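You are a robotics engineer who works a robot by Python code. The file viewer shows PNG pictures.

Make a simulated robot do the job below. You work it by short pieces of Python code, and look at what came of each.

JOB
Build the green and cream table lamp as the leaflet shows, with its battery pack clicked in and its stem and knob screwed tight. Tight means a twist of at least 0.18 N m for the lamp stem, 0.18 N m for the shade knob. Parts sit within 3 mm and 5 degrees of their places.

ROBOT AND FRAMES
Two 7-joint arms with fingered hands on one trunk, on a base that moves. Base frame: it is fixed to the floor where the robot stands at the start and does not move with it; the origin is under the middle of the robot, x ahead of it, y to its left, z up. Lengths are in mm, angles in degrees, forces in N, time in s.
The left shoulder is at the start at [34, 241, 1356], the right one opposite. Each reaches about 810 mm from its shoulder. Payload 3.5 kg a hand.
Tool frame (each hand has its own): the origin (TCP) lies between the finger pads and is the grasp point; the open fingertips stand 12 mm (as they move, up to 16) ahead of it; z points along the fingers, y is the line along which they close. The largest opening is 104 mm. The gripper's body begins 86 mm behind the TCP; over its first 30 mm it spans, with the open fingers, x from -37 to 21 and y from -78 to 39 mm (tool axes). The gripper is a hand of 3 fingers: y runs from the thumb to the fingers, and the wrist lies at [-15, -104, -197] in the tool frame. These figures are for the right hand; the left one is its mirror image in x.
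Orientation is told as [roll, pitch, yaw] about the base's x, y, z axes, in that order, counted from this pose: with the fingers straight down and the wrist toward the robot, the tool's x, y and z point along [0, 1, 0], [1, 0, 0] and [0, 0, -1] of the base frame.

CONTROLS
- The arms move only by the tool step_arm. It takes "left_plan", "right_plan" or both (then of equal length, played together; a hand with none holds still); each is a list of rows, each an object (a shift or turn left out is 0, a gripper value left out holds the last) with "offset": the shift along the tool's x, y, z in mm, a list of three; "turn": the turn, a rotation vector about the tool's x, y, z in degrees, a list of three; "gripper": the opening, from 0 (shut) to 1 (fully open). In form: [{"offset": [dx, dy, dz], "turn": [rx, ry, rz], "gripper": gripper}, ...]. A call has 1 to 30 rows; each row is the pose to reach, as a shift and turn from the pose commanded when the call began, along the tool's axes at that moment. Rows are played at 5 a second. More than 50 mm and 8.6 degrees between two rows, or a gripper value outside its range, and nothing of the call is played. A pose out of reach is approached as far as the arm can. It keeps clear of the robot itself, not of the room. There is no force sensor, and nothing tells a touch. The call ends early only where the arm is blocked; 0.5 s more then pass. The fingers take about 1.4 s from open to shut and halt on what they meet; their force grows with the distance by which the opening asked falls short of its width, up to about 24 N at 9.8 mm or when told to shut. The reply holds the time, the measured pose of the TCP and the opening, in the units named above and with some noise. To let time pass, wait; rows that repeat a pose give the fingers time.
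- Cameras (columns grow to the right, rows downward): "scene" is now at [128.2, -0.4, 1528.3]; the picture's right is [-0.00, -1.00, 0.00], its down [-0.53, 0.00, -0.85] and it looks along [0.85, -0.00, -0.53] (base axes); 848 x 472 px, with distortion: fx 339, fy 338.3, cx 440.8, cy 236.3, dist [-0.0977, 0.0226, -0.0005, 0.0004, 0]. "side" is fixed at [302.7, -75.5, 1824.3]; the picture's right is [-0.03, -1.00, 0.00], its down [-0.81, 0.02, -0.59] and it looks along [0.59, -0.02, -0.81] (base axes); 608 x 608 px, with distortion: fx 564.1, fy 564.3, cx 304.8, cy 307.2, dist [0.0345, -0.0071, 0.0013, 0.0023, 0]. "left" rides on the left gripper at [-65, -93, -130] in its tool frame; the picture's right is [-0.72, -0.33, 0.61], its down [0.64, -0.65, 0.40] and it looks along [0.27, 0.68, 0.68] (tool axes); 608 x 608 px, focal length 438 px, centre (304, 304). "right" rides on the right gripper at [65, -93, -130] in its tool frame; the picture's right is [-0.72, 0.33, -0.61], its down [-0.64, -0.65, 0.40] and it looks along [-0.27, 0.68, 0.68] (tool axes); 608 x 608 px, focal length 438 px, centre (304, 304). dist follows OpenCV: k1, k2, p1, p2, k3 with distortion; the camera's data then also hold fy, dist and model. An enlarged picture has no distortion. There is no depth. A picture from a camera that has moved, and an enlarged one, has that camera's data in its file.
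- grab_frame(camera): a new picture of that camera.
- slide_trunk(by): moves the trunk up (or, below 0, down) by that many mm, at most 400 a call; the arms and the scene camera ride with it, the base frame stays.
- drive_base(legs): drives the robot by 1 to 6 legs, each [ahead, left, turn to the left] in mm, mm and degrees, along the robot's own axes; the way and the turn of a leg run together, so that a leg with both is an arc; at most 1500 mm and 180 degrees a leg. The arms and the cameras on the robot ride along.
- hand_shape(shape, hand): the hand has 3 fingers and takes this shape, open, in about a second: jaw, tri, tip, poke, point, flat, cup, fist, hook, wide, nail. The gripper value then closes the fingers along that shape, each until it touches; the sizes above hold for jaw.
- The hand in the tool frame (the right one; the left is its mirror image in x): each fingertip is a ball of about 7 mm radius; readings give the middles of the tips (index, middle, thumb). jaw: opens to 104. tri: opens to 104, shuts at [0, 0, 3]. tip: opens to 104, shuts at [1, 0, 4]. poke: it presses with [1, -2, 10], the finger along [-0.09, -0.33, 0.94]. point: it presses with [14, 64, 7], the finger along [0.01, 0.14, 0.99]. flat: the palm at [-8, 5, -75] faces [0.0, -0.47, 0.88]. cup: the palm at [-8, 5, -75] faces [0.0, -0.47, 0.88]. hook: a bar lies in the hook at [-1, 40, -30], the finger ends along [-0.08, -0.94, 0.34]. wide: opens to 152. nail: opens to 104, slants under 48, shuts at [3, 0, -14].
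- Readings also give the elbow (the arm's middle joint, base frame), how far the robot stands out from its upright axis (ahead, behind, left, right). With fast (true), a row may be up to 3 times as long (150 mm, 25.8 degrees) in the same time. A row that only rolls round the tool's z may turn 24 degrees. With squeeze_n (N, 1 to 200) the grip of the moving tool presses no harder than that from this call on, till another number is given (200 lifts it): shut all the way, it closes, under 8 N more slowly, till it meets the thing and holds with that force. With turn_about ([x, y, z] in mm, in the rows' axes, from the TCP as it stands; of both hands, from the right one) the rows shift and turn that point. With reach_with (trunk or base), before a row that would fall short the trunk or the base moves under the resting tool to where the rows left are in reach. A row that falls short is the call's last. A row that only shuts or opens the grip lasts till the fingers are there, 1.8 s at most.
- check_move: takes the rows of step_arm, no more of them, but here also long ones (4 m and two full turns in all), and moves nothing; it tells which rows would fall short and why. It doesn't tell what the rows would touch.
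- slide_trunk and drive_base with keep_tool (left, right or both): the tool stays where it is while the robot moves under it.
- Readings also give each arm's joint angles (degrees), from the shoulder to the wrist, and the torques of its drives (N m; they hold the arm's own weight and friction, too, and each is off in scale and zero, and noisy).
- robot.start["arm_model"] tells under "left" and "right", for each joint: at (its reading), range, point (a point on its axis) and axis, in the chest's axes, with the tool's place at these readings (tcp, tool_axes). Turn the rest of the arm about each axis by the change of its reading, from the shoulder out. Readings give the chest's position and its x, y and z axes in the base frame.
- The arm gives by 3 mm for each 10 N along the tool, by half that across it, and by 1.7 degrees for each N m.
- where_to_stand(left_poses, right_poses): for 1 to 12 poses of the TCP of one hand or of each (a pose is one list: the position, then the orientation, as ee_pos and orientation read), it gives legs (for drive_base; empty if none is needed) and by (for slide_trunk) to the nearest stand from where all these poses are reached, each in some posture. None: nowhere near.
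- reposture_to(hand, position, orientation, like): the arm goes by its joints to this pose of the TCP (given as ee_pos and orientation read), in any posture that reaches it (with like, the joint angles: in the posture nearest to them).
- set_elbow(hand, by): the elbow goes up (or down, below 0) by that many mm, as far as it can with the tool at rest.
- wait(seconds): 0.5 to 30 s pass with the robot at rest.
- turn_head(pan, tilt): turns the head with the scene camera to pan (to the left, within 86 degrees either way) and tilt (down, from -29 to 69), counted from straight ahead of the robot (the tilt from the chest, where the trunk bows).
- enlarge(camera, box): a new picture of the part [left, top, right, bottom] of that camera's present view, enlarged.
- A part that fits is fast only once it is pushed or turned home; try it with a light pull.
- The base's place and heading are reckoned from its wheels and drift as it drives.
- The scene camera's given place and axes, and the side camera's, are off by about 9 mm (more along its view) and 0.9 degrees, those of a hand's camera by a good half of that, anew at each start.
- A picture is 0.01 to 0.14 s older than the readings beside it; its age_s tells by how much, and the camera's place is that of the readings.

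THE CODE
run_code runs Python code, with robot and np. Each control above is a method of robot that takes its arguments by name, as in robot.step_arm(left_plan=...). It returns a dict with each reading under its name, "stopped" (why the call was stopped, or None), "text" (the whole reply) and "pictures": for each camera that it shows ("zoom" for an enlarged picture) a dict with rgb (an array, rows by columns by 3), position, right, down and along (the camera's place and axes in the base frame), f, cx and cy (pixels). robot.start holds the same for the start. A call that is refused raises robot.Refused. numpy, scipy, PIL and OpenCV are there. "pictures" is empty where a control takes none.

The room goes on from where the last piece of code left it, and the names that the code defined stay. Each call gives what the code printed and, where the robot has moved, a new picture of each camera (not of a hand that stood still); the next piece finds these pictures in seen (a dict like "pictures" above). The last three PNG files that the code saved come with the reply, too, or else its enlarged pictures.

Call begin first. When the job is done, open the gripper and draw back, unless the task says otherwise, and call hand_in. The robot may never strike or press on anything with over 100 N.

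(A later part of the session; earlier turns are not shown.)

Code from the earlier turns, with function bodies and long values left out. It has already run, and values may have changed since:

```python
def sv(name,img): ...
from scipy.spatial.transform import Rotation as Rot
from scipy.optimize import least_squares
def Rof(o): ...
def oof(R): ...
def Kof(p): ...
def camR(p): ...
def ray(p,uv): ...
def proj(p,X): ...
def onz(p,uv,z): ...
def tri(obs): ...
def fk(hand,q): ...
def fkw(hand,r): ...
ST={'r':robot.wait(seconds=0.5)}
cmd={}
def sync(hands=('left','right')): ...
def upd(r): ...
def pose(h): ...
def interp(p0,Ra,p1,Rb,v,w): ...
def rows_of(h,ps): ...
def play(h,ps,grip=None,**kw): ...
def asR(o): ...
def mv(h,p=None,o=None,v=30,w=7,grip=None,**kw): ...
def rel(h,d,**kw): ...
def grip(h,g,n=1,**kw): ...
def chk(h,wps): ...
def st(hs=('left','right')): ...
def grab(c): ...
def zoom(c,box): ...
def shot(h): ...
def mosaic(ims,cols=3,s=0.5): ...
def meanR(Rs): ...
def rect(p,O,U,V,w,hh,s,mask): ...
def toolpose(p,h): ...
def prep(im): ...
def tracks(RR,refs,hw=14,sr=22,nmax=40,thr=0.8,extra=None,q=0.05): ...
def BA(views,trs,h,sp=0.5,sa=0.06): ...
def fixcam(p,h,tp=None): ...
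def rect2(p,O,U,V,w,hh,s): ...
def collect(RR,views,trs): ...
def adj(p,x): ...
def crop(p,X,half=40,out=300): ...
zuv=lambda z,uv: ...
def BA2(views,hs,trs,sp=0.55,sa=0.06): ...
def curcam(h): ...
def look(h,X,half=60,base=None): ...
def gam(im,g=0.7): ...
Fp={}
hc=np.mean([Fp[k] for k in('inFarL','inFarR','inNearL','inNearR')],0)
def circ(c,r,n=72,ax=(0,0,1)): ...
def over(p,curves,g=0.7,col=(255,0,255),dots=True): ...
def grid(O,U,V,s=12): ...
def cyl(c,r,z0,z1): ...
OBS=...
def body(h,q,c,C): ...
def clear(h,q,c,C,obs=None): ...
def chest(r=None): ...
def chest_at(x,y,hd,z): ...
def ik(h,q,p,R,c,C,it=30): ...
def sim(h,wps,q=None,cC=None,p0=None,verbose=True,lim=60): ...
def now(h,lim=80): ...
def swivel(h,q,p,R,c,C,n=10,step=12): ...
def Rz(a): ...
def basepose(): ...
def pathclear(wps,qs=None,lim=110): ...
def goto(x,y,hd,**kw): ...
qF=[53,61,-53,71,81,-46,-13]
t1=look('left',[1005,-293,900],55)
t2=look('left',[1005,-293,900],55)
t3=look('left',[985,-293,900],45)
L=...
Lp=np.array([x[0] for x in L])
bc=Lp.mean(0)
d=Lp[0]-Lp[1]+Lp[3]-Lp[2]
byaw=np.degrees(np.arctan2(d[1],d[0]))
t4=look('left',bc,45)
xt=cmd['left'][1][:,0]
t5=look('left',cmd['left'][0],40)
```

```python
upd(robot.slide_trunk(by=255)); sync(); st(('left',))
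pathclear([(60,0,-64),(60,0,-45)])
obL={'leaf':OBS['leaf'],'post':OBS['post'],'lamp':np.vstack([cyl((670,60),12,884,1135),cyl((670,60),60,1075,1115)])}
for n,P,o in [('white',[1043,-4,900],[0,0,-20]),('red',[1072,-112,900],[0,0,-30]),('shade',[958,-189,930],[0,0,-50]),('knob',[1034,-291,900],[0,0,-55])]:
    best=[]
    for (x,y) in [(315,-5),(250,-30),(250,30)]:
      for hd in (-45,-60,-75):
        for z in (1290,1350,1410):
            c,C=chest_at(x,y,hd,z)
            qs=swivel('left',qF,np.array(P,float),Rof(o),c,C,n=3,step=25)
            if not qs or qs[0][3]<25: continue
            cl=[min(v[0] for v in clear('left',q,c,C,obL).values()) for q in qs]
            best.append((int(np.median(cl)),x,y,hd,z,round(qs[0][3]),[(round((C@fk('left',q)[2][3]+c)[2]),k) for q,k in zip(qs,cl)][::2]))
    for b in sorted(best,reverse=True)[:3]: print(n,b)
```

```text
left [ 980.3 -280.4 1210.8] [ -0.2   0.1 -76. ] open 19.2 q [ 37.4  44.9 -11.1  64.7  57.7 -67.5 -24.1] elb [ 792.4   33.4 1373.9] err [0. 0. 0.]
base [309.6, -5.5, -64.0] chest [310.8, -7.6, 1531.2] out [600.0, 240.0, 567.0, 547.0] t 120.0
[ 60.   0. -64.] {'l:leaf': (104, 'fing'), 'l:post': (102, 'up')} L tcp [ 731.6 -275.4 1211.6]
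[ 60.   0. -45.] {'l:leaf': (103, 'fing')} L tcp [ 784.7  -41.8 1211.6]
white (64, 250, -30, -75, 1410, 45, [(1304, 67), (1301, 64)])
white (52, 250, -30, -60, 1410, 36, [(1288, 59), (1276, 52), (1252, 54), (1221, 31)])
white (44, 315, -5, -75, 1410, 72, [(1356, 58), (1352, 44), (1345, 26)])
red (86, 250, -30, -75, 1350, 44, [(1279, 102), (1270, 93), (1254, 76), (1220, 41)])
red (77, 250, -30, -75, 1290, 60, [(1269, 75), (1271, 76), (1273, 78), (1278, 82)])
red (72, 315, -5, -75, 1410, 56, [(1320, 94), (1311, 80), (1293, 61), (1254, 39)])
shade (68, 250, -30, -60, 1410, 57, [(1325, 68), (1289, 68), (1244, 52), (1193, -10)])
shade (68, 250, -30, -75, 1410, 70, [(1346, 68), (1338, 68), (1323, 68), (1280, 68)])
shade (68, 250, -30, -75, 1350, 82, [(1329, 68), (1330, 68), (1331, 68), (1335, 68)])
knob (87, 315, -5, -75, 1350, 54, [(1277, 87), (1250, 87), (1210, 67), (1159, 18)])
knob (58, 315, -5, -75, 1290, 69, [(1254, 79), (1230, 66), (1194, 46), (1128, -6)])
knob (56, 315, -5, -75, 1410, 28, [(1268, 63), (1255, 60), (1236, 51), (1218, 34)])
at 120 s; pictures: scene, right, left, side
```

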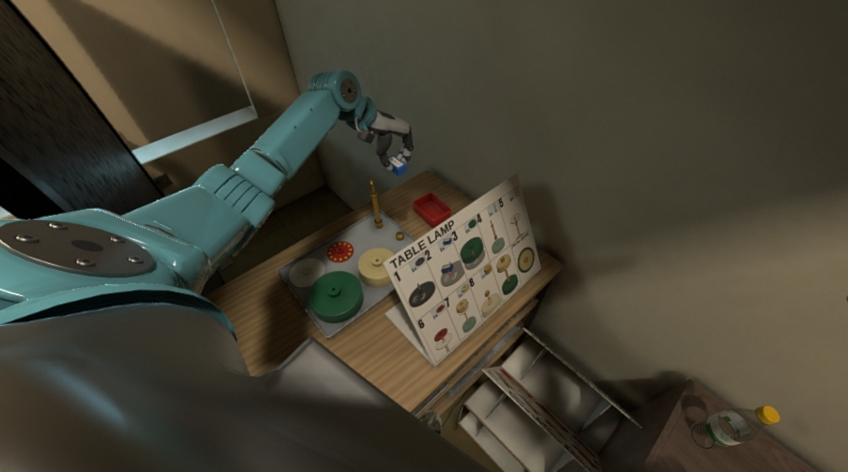

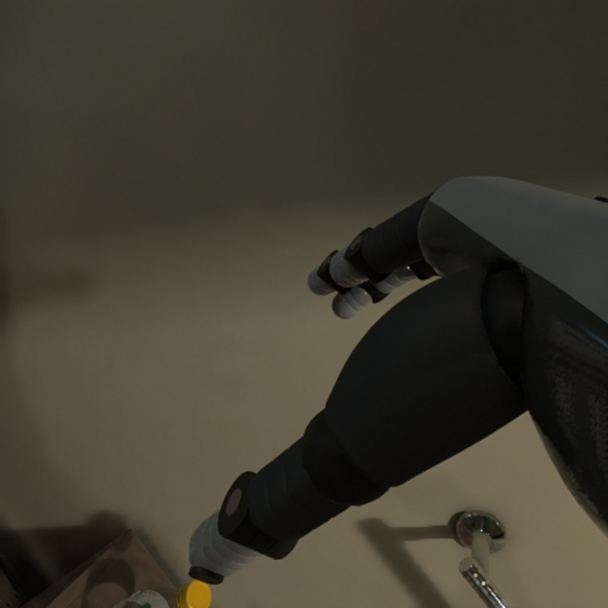

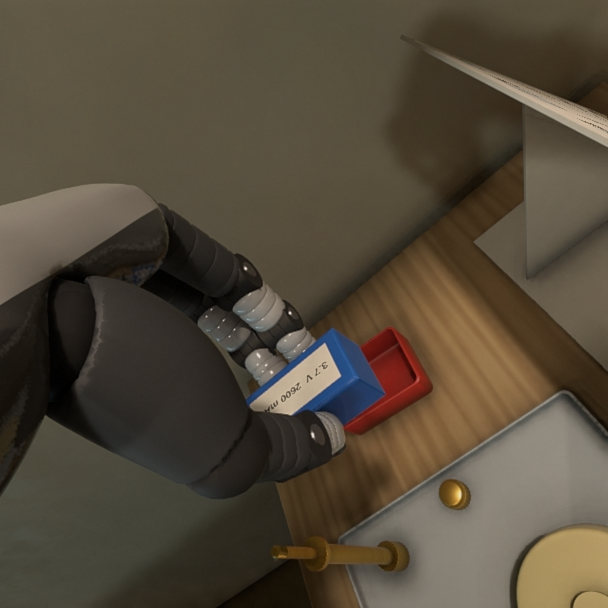

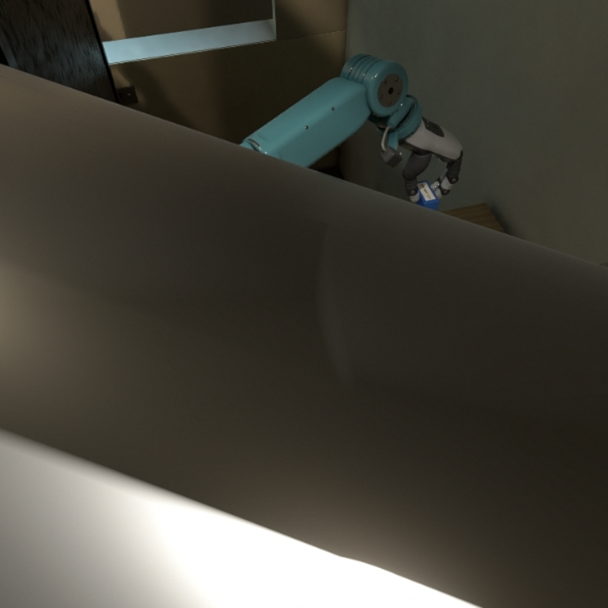

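```python
goto(60,0,-45); st()
upd(robot.turn_head(pan=45,tilt=45))
sim('left',[([690,60,1200],[0,0,-30]),([600,170,1150],[0,0,0])],lim=120)
```

```text
left [ 779.6  -42.4 1212.3] [ -0.2   0.1 -57.1] open 19.2 q [ 37.6  44.8 -11.2  64.5  57.7 -67.5 -24.3] elb [ 496.8  191.3 1377.8] err [0. 0. 0.]
right [ 182.8 -489.8 1363.2] [  0.2 -17.8 -35.7] open 103.6 q [ 23.5  50.8 -12.5 137.8  37.9 -83.   36.3] elb [-188.7 -422.7 1364.5] err [0. 0. 0.]
base [55.8, -3.6, -45.1] chest [56.9, -3.4, 1531.0] out [601.0, 240.0, 567.0, 547.0] t 123.0
[690, 60, 1200] q [-8, 54, 12, 107, 42, -67, 23] elb [417.0, 327.0, 1357.0] e 0.0 {'post': (116, 'wr')}
[600, 170, 1150] q [-35, 34, 30, 126, 18, -74, 46] elb [283.0, 365.0, 1318.0] e 0.0 {}
at 124 s; pictures: scene, right, left, side
```

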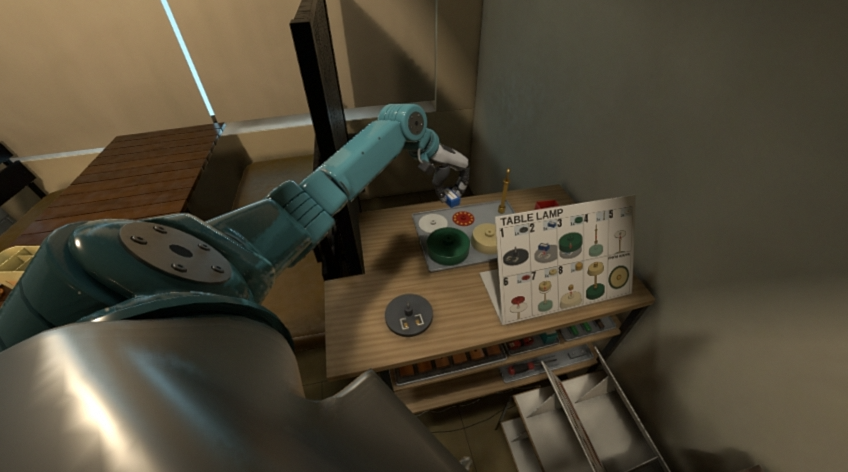

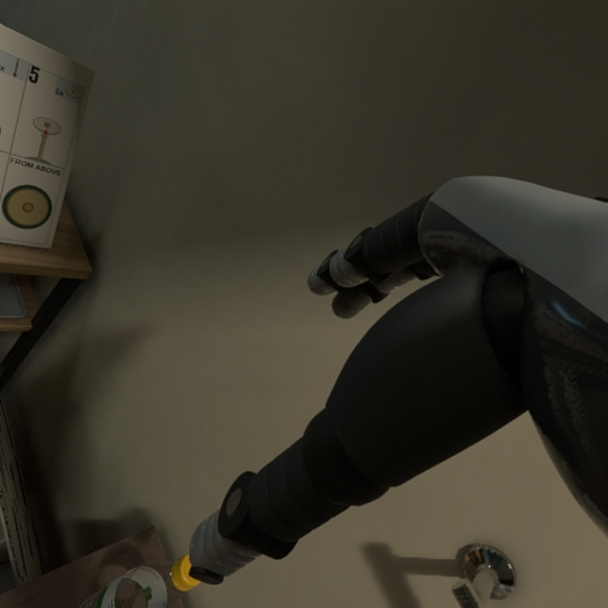

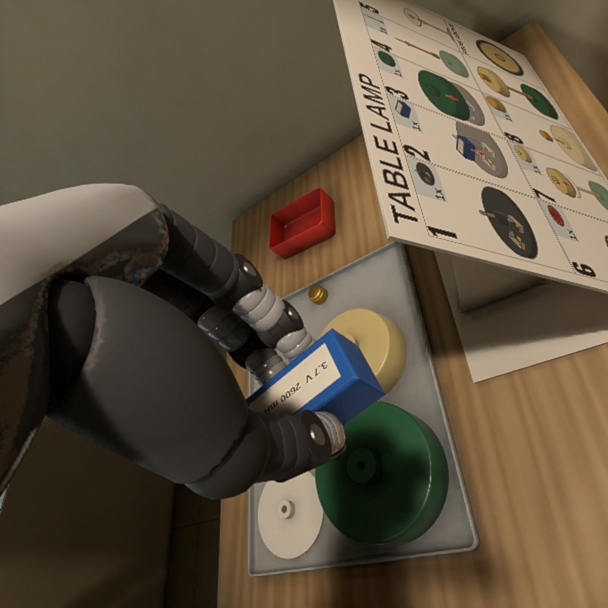

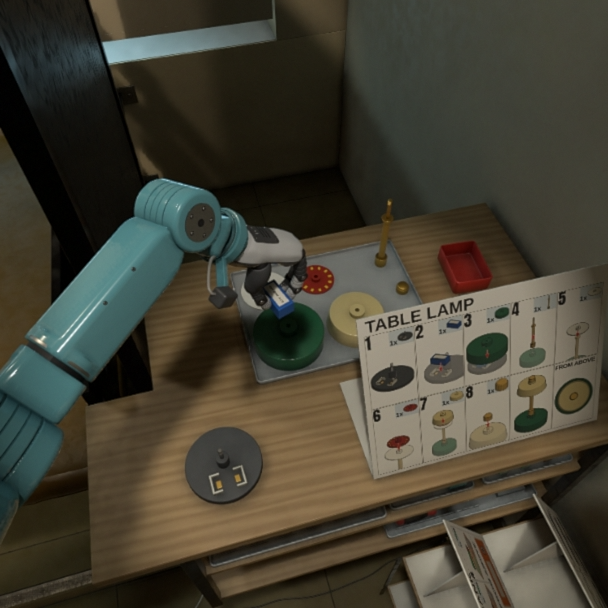

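```python
mv('left',[690,60,1210],[0,0,-35])
r=goto(56,-4,-25,keep_tool='left'); upd(robot.slide_trunk(by=-200)); sync(); st()
upd(robot.turn_head(pan=28,tilt=42))
sim('left',[([600,175,960],[0,0,10]),([600,175,902],[0,0,10]),([600,175,902],[0,0,-80]),([638,50,915],[0,0,-72])],lim=100)
t6=look('left',cmd['left'][0],40); sv("a.png",t6['rgb'])
```

```text
left [ 690.3   55.3 1011.5] [ -0.1  -0.4 -35.3] open 19.2 q [ 33.4  37.4 -18.9  92.1  39.9 -72.7   7.2] elb [ 401.1  293.2 1133.2] err [0. 0. 0.]
right [ 336.6 -419.7 1164.6] [  0.1 -17.8 -16.4] open 103.6 q [ 23.6  53.3 -10.9 141.3  38.7 -83.   38.6] elb [ -33.9 -491.  1168.3] err [0. 0. 0.]
base [56.1, -2.1, -25.4] chest [70.8, -8.5, 1332.0] out [606.0, 240.0, 489.0, 555.0] t 131.9
[600, 175, 960] q [2, 39, -5, 118, 10, -86, 53] elb [295.0, 358.0, 1094.0] e 0.0 {'lamp': (85, 'fing')}
[600, 175, 902] q [0, 36, -8, 110, 5, -76, 55] elb [280.0, 350.0, 1083.0] e 0.0 {'table': (60, 'fing'), 'lamp': (88, 'fing')}
[600, 175, 902] q [16, 60, -27, 83, 94, -54, -62] elb [357.0, 402.0, 1178.0] e 0.0 {'table': (60, 'fing'), 'lamp': (53, 'fing')}
[638, 50, 915] q [33, 45, -37, 80, 74, -55, -37] elb [400.0, 323.0, 1148.0] e 0.0 {'table': (62, 'fing'), 'lamp': (12, 'fing')}
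at 133 s; pictures: scene, right, left, side, a.png
```

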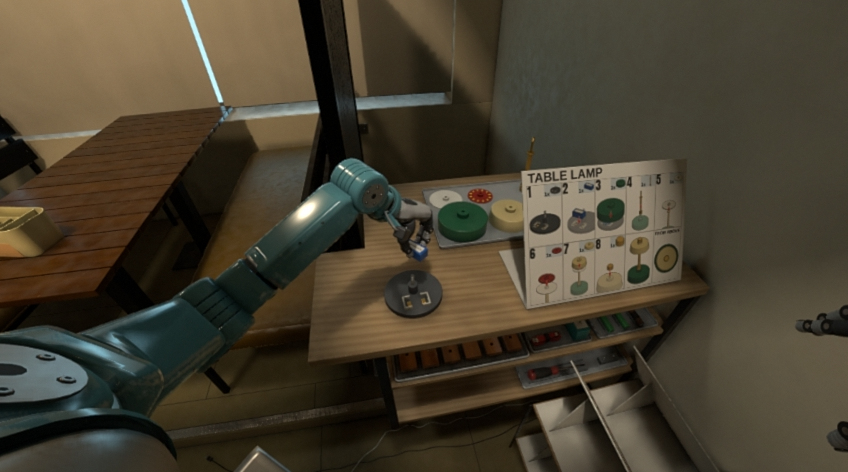

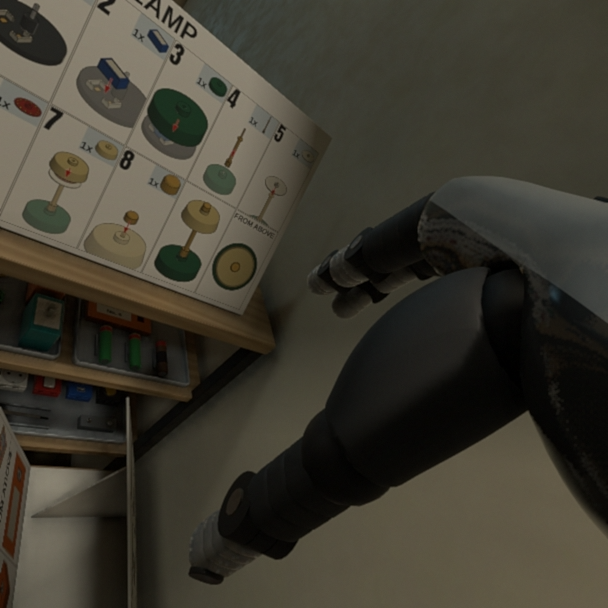

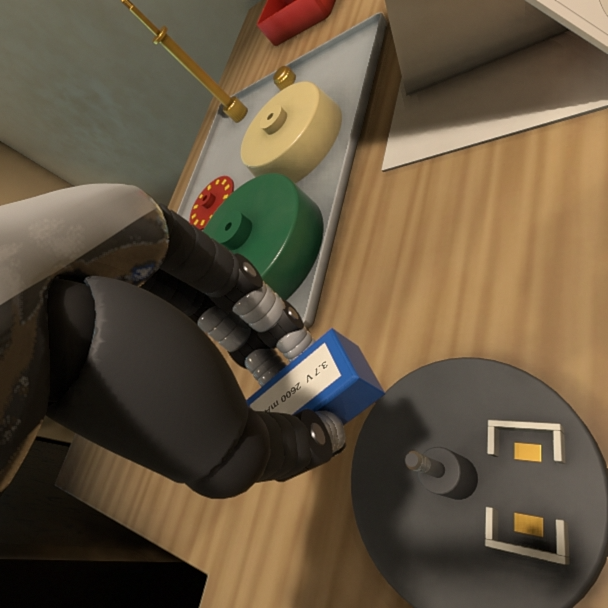

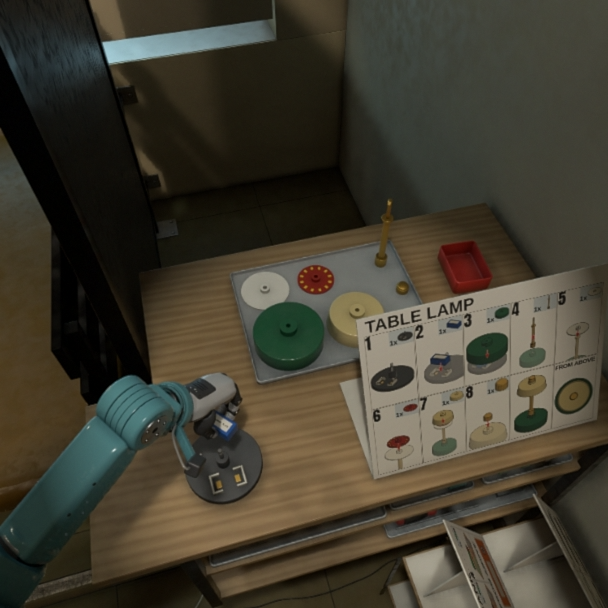

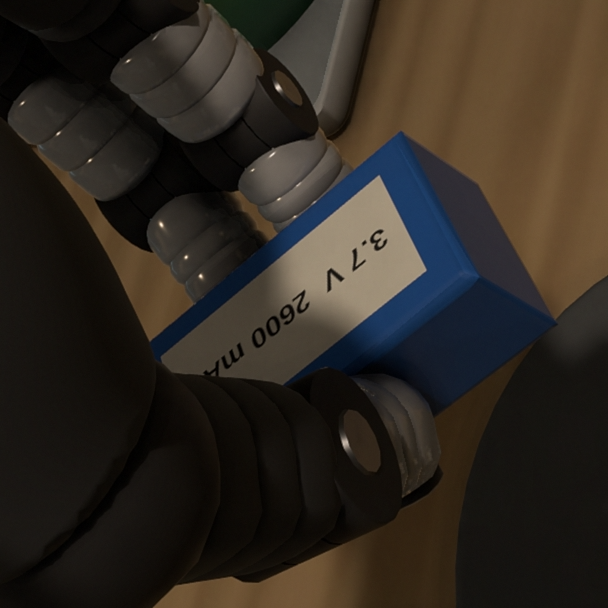

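```python
def intool(c):
    t,R=c['tool']; q=dict(c); q['position']=R.T@(c['position']-t); q['right'],q['down'],q['along']=(camR(c)@R); return q
def fitpose(obs,x0,w=None):
    # obs: list of (cam,modelpt,uv); x=(t,rotvec deg)
    def f(x):
        R=Rot.from_rotvec(np.radians(x[3:])).as_matrix()
        e=np.concatenate([proj(c,x[:3]+R@np.array(m,float))-np.array(uv) for c,m,uv in obs])
        return e if w is None else np.r_[e,(x-x0)*np.array(w)]
    s=least_squares(f,np.array(x0,float)); return s.x,s.fun
ct=intool(t6)
x,e=fitpose([(ct,m,uv) for m,uv in [((-25,12.5,0),(401,130)),((-25,-12.5,0),(477,275)),((-25,-12.5,20),(557,323)),((-25,12.5,20),(479,185)),((-20,8,-.3),(380,175)),((-20,-8,-.3),(427,269))]],[0,0,-3,0,0,0])
print(x,e)
mv('left',[600,175,985],[0,0,5]); mv('left',[600,175,915],None,v=15); st(('left',))
```

```text
[ 2.2 -1.2 -2.9  0.6  1.3 -0.3] [-1.4 -0.9 -1.2 -0.7 -0.   0.8 -0.3 -0.4  1.9  0.7  1.   0.5]
left [600.7 175.4 915.6] [0.1 0.1 4.8] open 19.2 q [ -1.3  37.6  -5.9 111.8   9.8 -74.9  49.4] elb [ 280.3  358.2 1087.6] err [0.7 0.4 0.6]
base [56.1, -2.1, -25.4] chest [71.2, -8.8, 1331.9] out [505.0, 240.0, 495.0, 555.0] t 136.5
at 137 s; pictures: scene, left, side
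```

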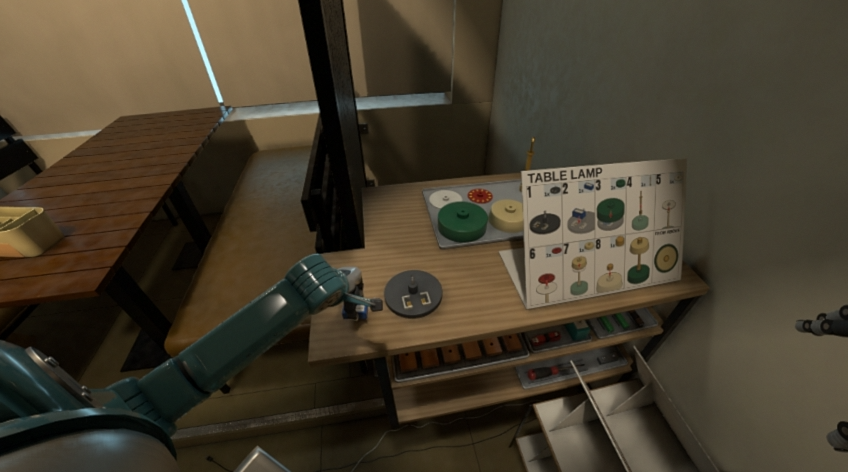

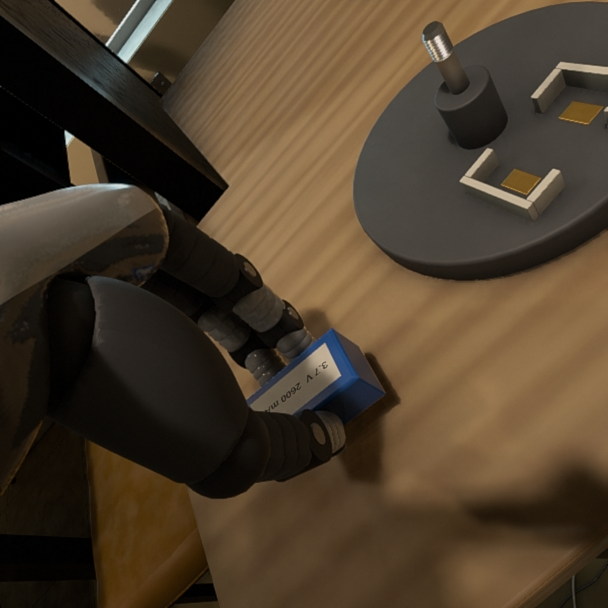

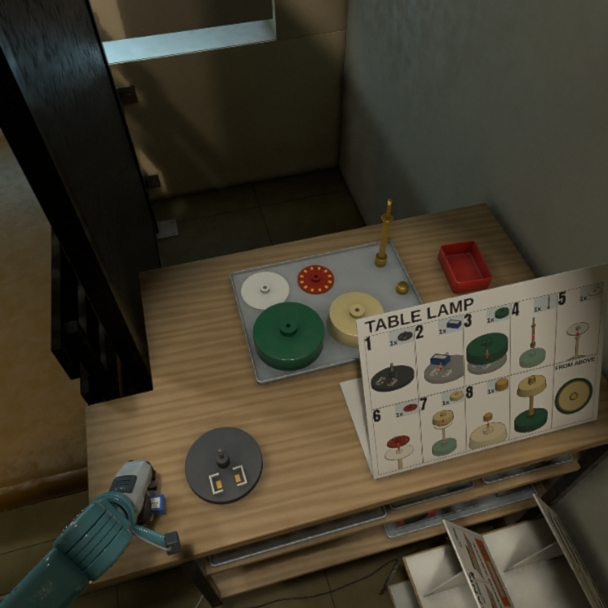

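```python
def tq(h,n=1):
    out=[np.array(ST['r'][h+'_joint torques'])]
    for i in range(n-1):
        r=robot.wait(seconds=0.5); upd(r); out.append(np.array(r[h+'_joint torques']))
    return np.mean(out,0)
def jac(h):
    p,R,pts,axs=fkw(h,ST['r']); return np.vstack([np.cross(axs,(p-pts)/1000).T,axs.T])
def force(h,dt):
    J=jac(h)[:3]; W=np.array([.15,.15,.1,.1,.04,.04,.03]); return np.linalg.lstsq(J.T/W[:,None],dt/W,rcond=None)[0]
mv('left',[600,175,906],None,v=5); t0=tq('left',3)
for z in (903,901.5,900,899,898):
    mv('left',[600,175,z],None); t=tq('left',2)
    print(z,pose('left')[0],fkw('left',ST['r'])[0],np.round(t-t0,2).tolist(),force('left',t-t0))
```

```text
903 [599.8 175.  902.6] [599.5 175.8 902.6] [0.27, -0.54, -0.13, -0.12, 0.01, 0.03, -0.02] [ 0.4 -0.4 -0.7]
901.5 [599.1 174.6 900.5] [600.1 176.5 902. ] [-0.09, -0.22, -0.31, 0.09, 0.0, -0.01, -0.02] [-0.2 -0.2 -0.1]
900 [599.  176.3 899.5] [599.9 175.8 900. ] [-0.06, -0.33, -0.07, 0.02, 0.01, 0.01, -0.04] [-0.  -0.1 -0.2]
899 [599.  176.3 899.3] [600.1 175.5 900.1] [-0.01, -0.5, -0.01, -0.24, -0.02, 0.01, -0.02] [ 0.6 -0.1 -0.9]
898 [598.9 175.2 899.2] [599.6 176.1 898.4] [-0.12, -0.52, -0.41, 0.17, -0.02, -0.01, -0.03] [-0.3 -0.3 -0.1]
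at 143 s; pictures: scene, left, side
```

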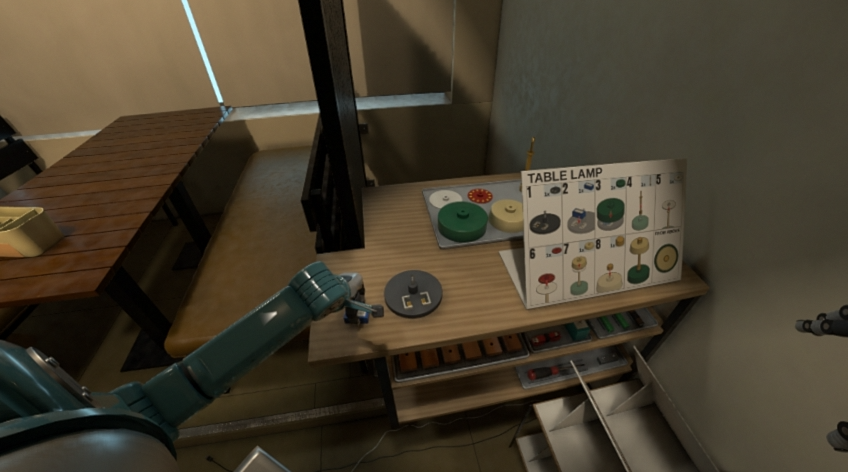

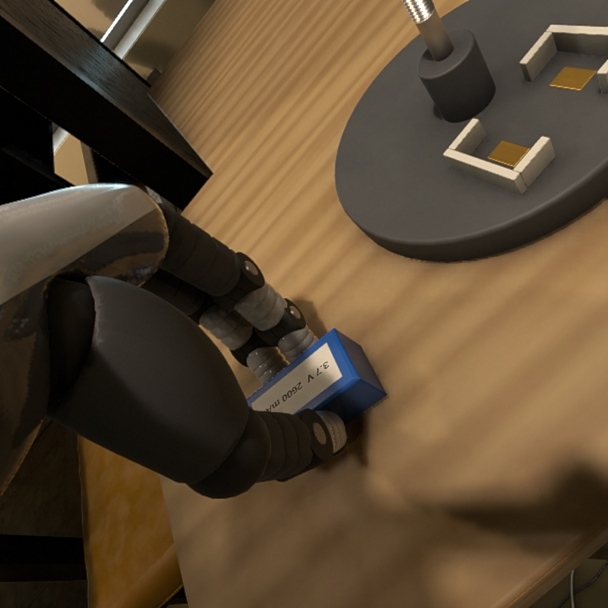

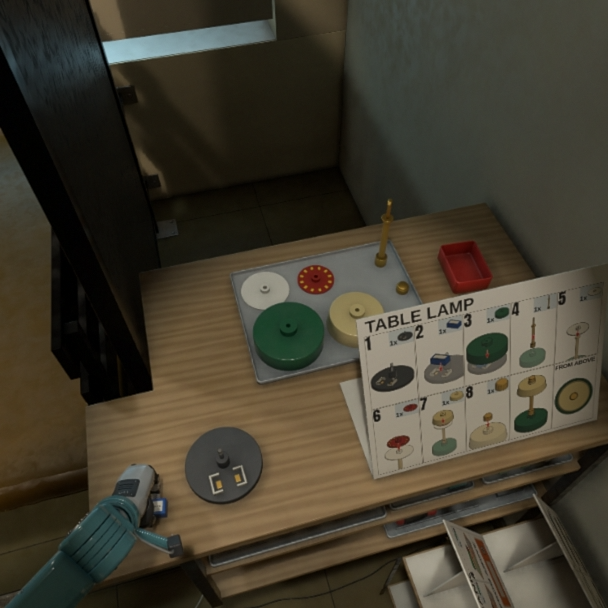

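```python
for z in (897,896,895,894):
    mv('left',[600,175,z],None); t=tq('left',2); F=force('left',t-t0)
    print(z,pose('left')[0],fkw('left',ST['r'])[0],np.round(t-t0,2).tolist(),F)
    if abs(F[2])>2.5: break
sv("a.png",gam(look('left',cmd['left'][0],40)['rgb']))
```

```text
897 [599.2 176.3 897.7] [600.1 176.4 898. ] [-0.25, 0.17, 0.03, 0.13, 0.03, -0.06, -0.02] [-0.7  0.2  0.6]
896 [601.1 177.  897. ] [601.1 177.1 897.4] [-0.36, -0.7, -0.57, -0.69, 0.2, -0.12, -0.05] [ 0.3 -0.4 -2.4]
895 [601.  175.4 896.1] [601.1 176.1 897.2] [-0.67, -1.3, -0.66, -0.62, 0.27, -0.19, -0.02] [-0.3 -0.6 -2.5]
894 [600.9 175.4 896. ] [600.4 175.9 896.7] [-2.13, -1.69, -1.6, -1.14, 0.49, -0.44, -0.07] [-1.3 -0.7 -4.6]
at 147 s; pictures: scene, side, a.png
```

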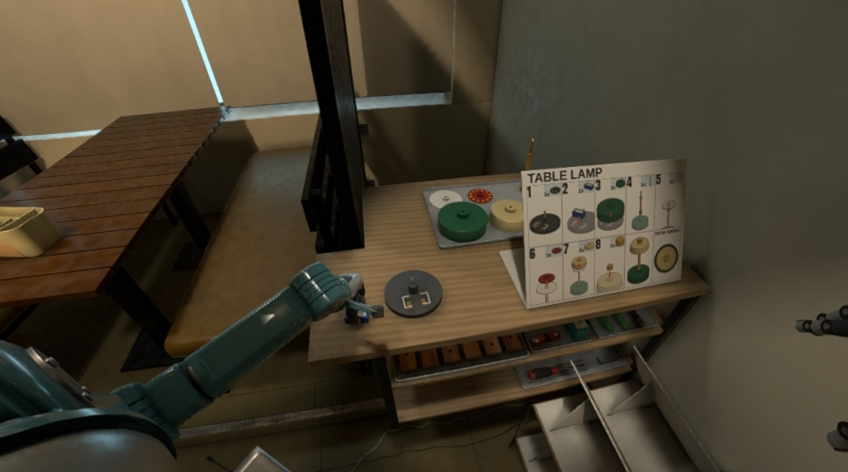

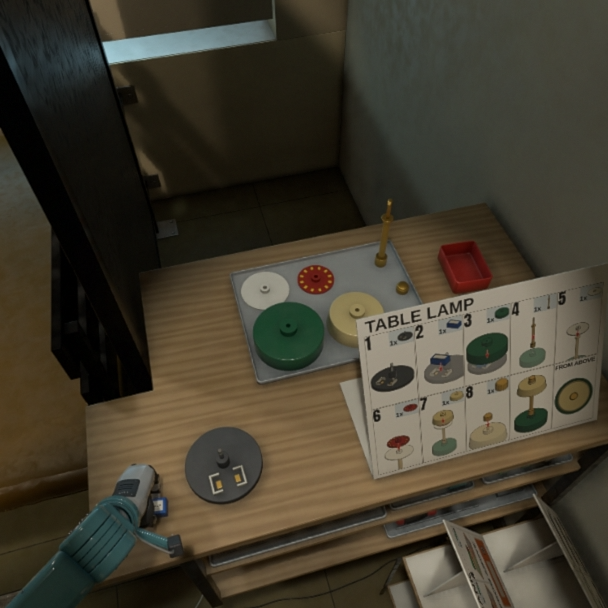

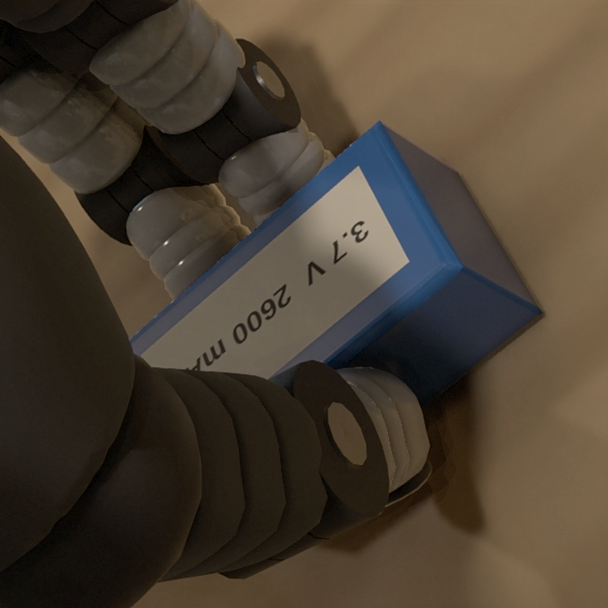

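```python
mv('left',[600,175,896.5]); grip('left',0.4); mv('left',[600,175,945],None,v=15); grip('left',0.7)
robot.wait(seconds=0.5); u1=look('left',[600,177,895],45); h1=look('left',[645,52,905],50)
mv('left',[600,185,960],[0,0,-50]); robot.wait(seconds=0.5); u2=look('left',[600,177,895],45); h2=look('left',[645,52,905],50)
mv('left',[600,180,935],[0,0,-85]); robot.wait(seconds=0.5); u3=look('left',[600,177,895],45); h3=look('left',[645,52,905],50)
for n,b in zip("abc",(u1,u2,u3)): sv(n+".png",gam(b['rgb']))
st(('left',))
```

```text
left [599.8 180.9 934.9] [  0.1   0.2 -84.9] open 73.3 q [ 14.1  57.5 -15.8  84.9  91.2 -66.1 -64.1] elb [ 352.6  397.4 1169.9] err [-0.2  0.9 -0.1]
base [56.1, -2.1, -25.4] chest [71.0, -10.2, 1330.1] out [505.0, 240.0, 568.0, 555.0] t 156.8
at 157 s; pictures: scene, left, side, a.png, b.png, c.png
```

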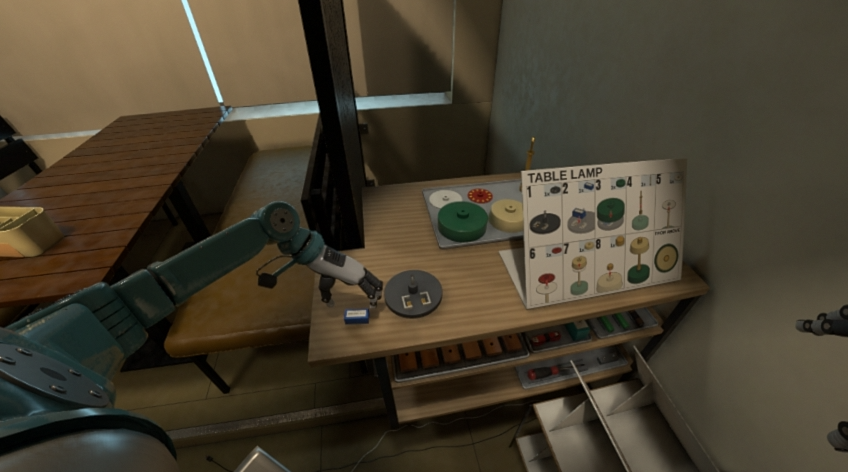

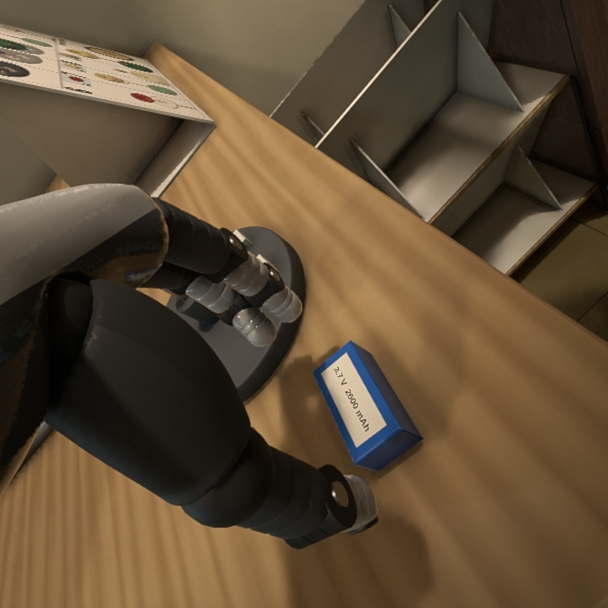

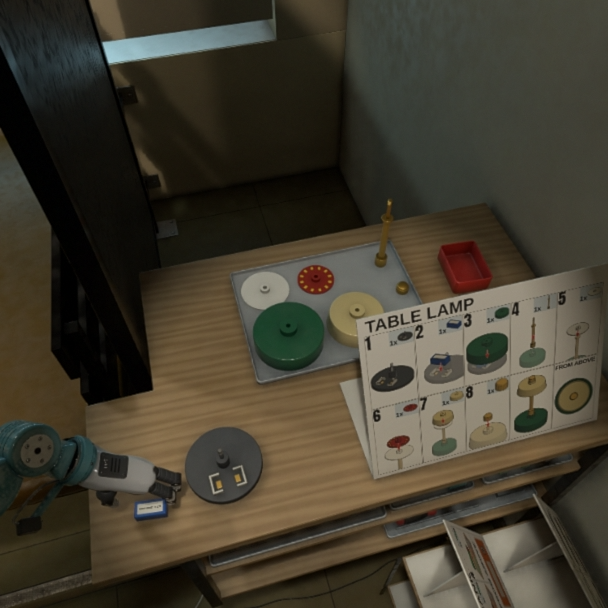

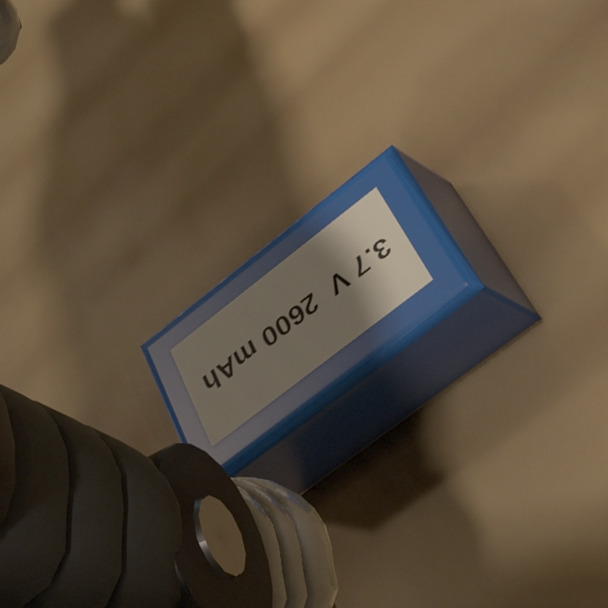

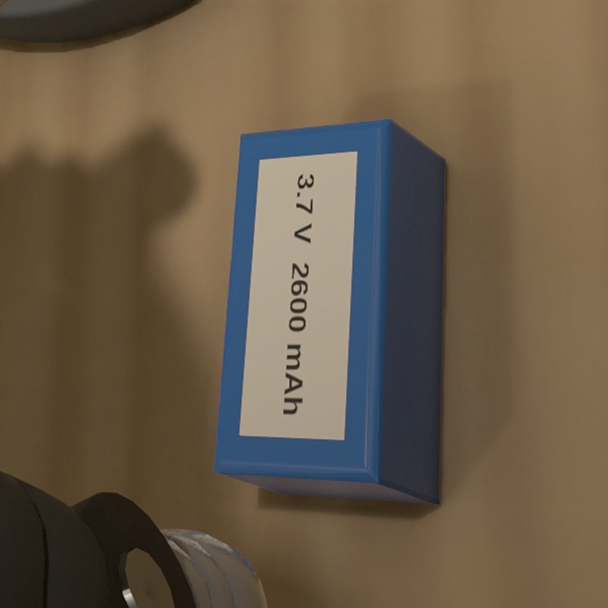

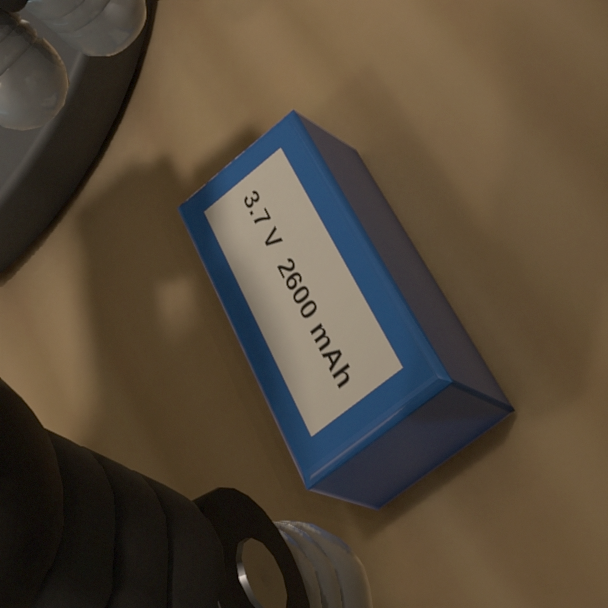

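```python
U=(u1,u2,u3)
lab=[tri(list(zip(U,uv))) for uv in [((375,186),(259,159),(204,211)),((433,278),(357,151),(282,148)),((212,446),(344,440),(404,367)),((170,347),(239,436),(311,437))]]
for x in lab: print(x)
lab=np.array([x[0] for x in lab]); bc=lab.mean(0); d=lab[0]-lab[3]+lab[1]-lab[2]; byaw=np.degrees(np.arctan2(d[1],d[0])); print(bc,byaw,np.linalg.norm(d)/2,np.linalg.norm(lab[0]-lab[1]+lab[3]-lab[2])/2)
Rb=Rof([0,0,byaw])
for ob in [[(u1,(392,145)),(u2,(240,134)),(u3,(179,207))],[(u1,(486,286)),(u2,(391,119)),(u3,(294,110))],[(u1,(542,318)),(u2,(446,159)),(u3,(359,151))],[(u2,(440,504)),(u3,(515,411))],[(u1,(141,346)),(u2,(215,472)),(u3,(306,489))]]:
    X,e=tri(ob); print(np.round(Rb.T@(X-bc),2).tolist(),e)
HP=np.array([Fp[k] for k in F])
sv("a.png",over(h1,[HP])); sv("b.png",over(h2,[HP]))
```

```text
(array([607.2, 157.4, 901.6]), array([0.4, 0.5, 0.3]))
(array([591.2, 155.6, 901.2]), array([0.4, 0.5, 0.3]))
(array([586.8, 195.8, 901.5]), array([0.4, 0.5, 0.2]))
(array([603.2, 197.5, 901.3]), array([0.3, 0.3, 0.2]))
[597.1 176.6 901.4] -83.95989108962003 40.336536384022 16.24751887883061
[12.44, 25.03, 1.2] [0.5 0.6 0.2]
[-12.4, 25.33, 1.76] [0.6 0.5 0.3]
[-12.47, 25.17, 20.72] [0.5 0.7 0.4]
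[-11.83, -24.61, 21.73] [0.1 0.1]
[12.31, -25.15, 1.09] [0.6 0.4 0.4]
Traceback (most recent call last):
  File "code42", line 9, in <module>
    HP=np.array([Fp[k] for k in F])
                 ~~^^^
KeyError: np.float64(-1.3079335239457932)
at 157 s; pictures: none, as the robot has not moved
```

```python
HP=np.array(list(Fp.values()))
sv("a.png",over(h1,[HP])); sv("b.png",over(h2,[HP]))
```

```text
at 157 s; pictures: a.png, b.png
```

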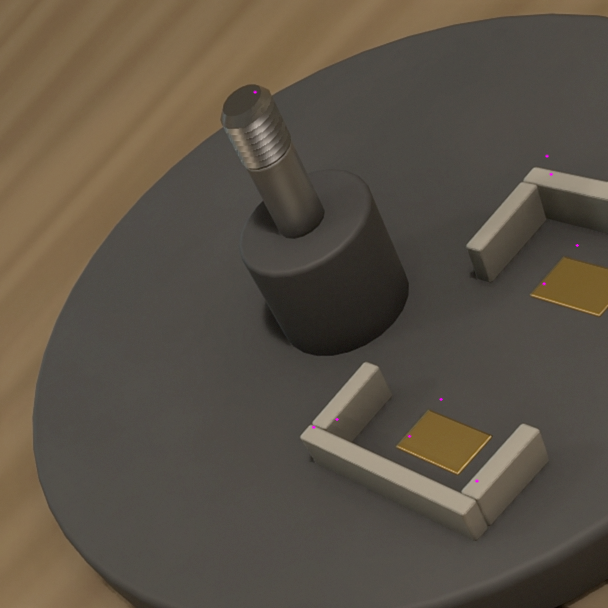

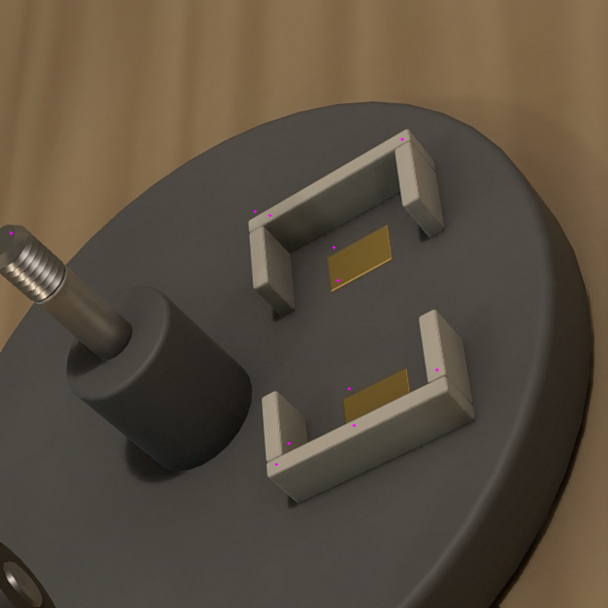

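```python
ob={'stud':[(h1,(244,101)),(h2,(4,240))],'inFarL':[(h1,(325,431)),(h2,(281,455))],'inNearL':[(h1,(462,492)),(h2,(445,377))],'inFarR':[(h1,(540,188)),(h2,(264,227))],'inNearR':[(h2,(395,151))],'outFarR':[(h1,(534,168)),(h2,(248,221))],'padR_a':[(h1,(531,295)),(h2,(332,292))],'padR_b':[(h1,(563,258)),(h2,(328,257))],'padL_b':[(h1,(429,410)),(h2,(344,399))],'padL_a':[(h1,(397,446))]}
Rh=Rz(17.52); PM={k:Rh.T@(v-hc) for k,v in Fp.items()}   # plate model, origin at holder centre (wall top)
xh,e=fitpose([(c_,PM[k],uv) for k,l in ob.items() for c_,uv in l],np.r_[hc,0,0,17.5],w=[0,0,0,20,20,0])
print(np.round(xh,2).tolist(),np.abs(e).max(),e.std())
Rg=Rof([0,0,byaw])
mv('left',bc-Rg[:,0]*2.5+[0,0,18],Rg,v=15); mv('left',np.r_[(bc-Rg[:,0]*2.5)[:2],898.5],Rg,v=8)
grip('left',0.0,squeeze_n=12); st(('left',)); print(ST['r']['left_fingertips'])
rel('left',[0,0,16],v=8); rel('left',[0,0,30],v=15)
t7=look('left',cmd['left'][0],40); sv("a.png",gam(t7['rgb']))
```

```text
[637.08, 52.33, 905.43, 0.11, -0.06, 17.97] 8.994912487661509 2.703155556243611
left [595.3 177.4 897.8] [  0.1   0.1 -84.3] open 44.3 q [ 13.1  54.  -17.2  81.5  89.2 -63.  -66.6] elb [ 346.3  390.1 1154.9] err [ 0.7  1.1 -0.7]
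base [56.1, -2.1, -25.4] chest [71.0, -10.2, 1330.1] out [505.0, 240.0, 559.0, 555.0] t 160.9
[[-5.5, 26.3, 3.9], [11.0, 27.2, 3.9], [0.3, -33.4, 2.8]]
at 163 s; pictures: scene, left, side, a.png
```

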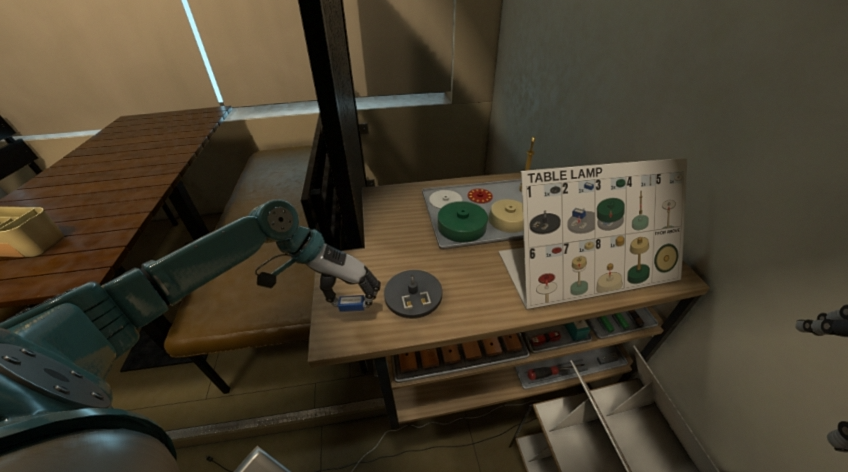

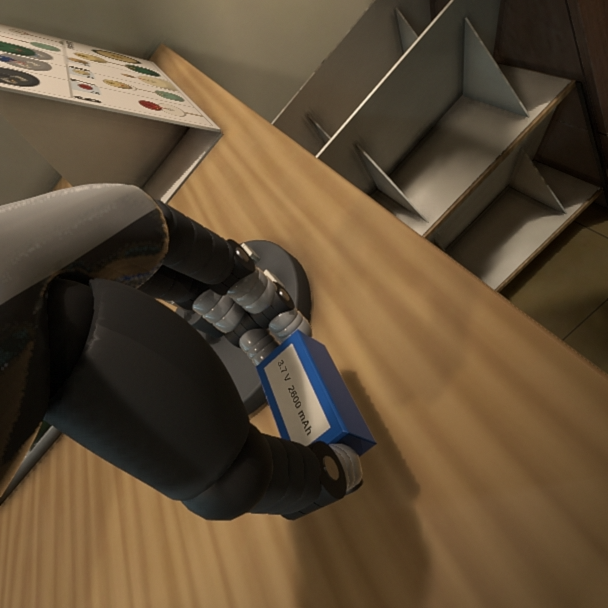

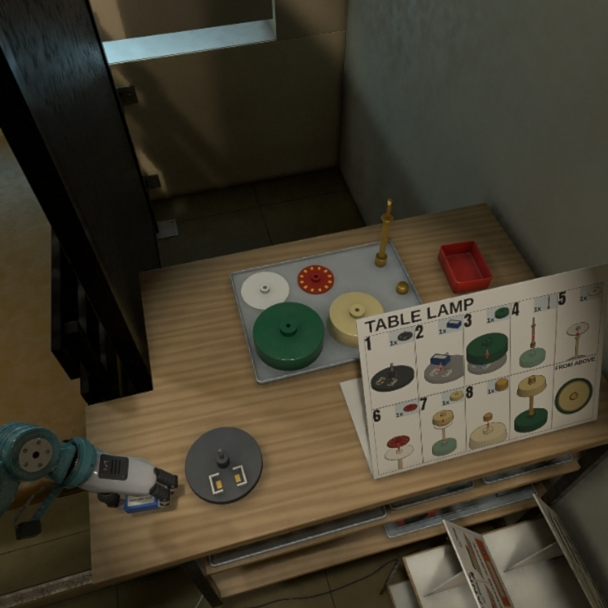

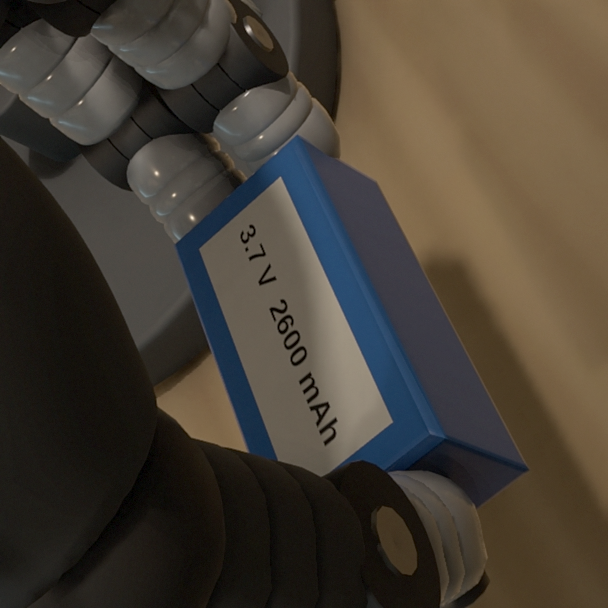

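```python
ct=intool(t7)
xb,e=fitpose([(ct,m,uv) for m,uv in [((8.1,20.15,0),(199,248)),((-8.1,20.15,0),(282,177)),((-8.1,-20.15,0),(393,422)),((12.4,25,1.1),(175,245)),((-12.4,25.1,1.2),(298,136)),((-12.4,-25.1,1.2),(443,438)),((-12.4,25.1,20.7),(378,183)),((-12.4,-25.1,20.7),(529,469))]],[2,-2,-3,0,0,0])
print(np.round(xb,2).tolist(),e)
def place(xobj,Pw,Rw):
    # tool pose that puts the held object's frame (pose xobj in tool) at Pw,Rw
    Ro=Rot.from_rotvec(np.radians(xobj[3:])).as_matrix(); Rt=Rw@Ro.T; return np.array(Pw,float)-Rt@xobj[:3],Rt
Rw=Rof([0,0,xh[5]-90])
P,Rt=place(xb,[xh[0],xh[1],905+20.7+30],Rw); print(P,oof(Rt))
mv('left',[600,160,965],None,v=15); mv('left',P+[0,0,12],Rt,v=20); P,Rt=place(xb,[xh[0],xh[1],905+20.7+8],Rw); mv('left',P,Rt,v=8); robot.wait(seconds=0.5)
st(('left',))
k1=look('left',[xh[0],xh[1],910],45); 
def PW(x,m): return x[:3]+np.atleast_2d(np.array(m,float))@Rot.from_rotvec(np.radians(x[3:])).as_matrix().T
sv("a.png",over(k1,[PW(xh,list(PM.values()))]))
s=grab('scene'); u,v=proj(s,[xh[0],xh[1],915]); sz=zoom('scene',[u-45,v-25,u+45,v+25]); sv("b.png",gam(sz['rgb']))
```

```text
[2.81, -2.79, -2.93, -0.54, 0.18, -1.35] [ 1.2  0.8 -0.5 -0.2 -0.  -0.7  0.5 -0.6 -0.8 -0.3  0.4  0.1 -0.5 -0.2 -0.2  1.1]
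[635.2  48.9 952.8] [ -0.2   0.5 -73.4]
left [634.9  49.7 929.3] [ -0.1   0.5 -73.5] open 43.6 q [ 30.9  41.4 -27.8  81.6  69.3 -62.7 -38.5] elb [ 394.9  314.  1136.4] err [-0.3  0.8 -1.5]
base [56.1, -2.1, -25.4] chest [71.0, -10.2, 1330.1] out [560.0, 240.0, 504.0, 555.0] t 166.4
at 167 s; pictures: scene, left, side, a.png, b.png
```

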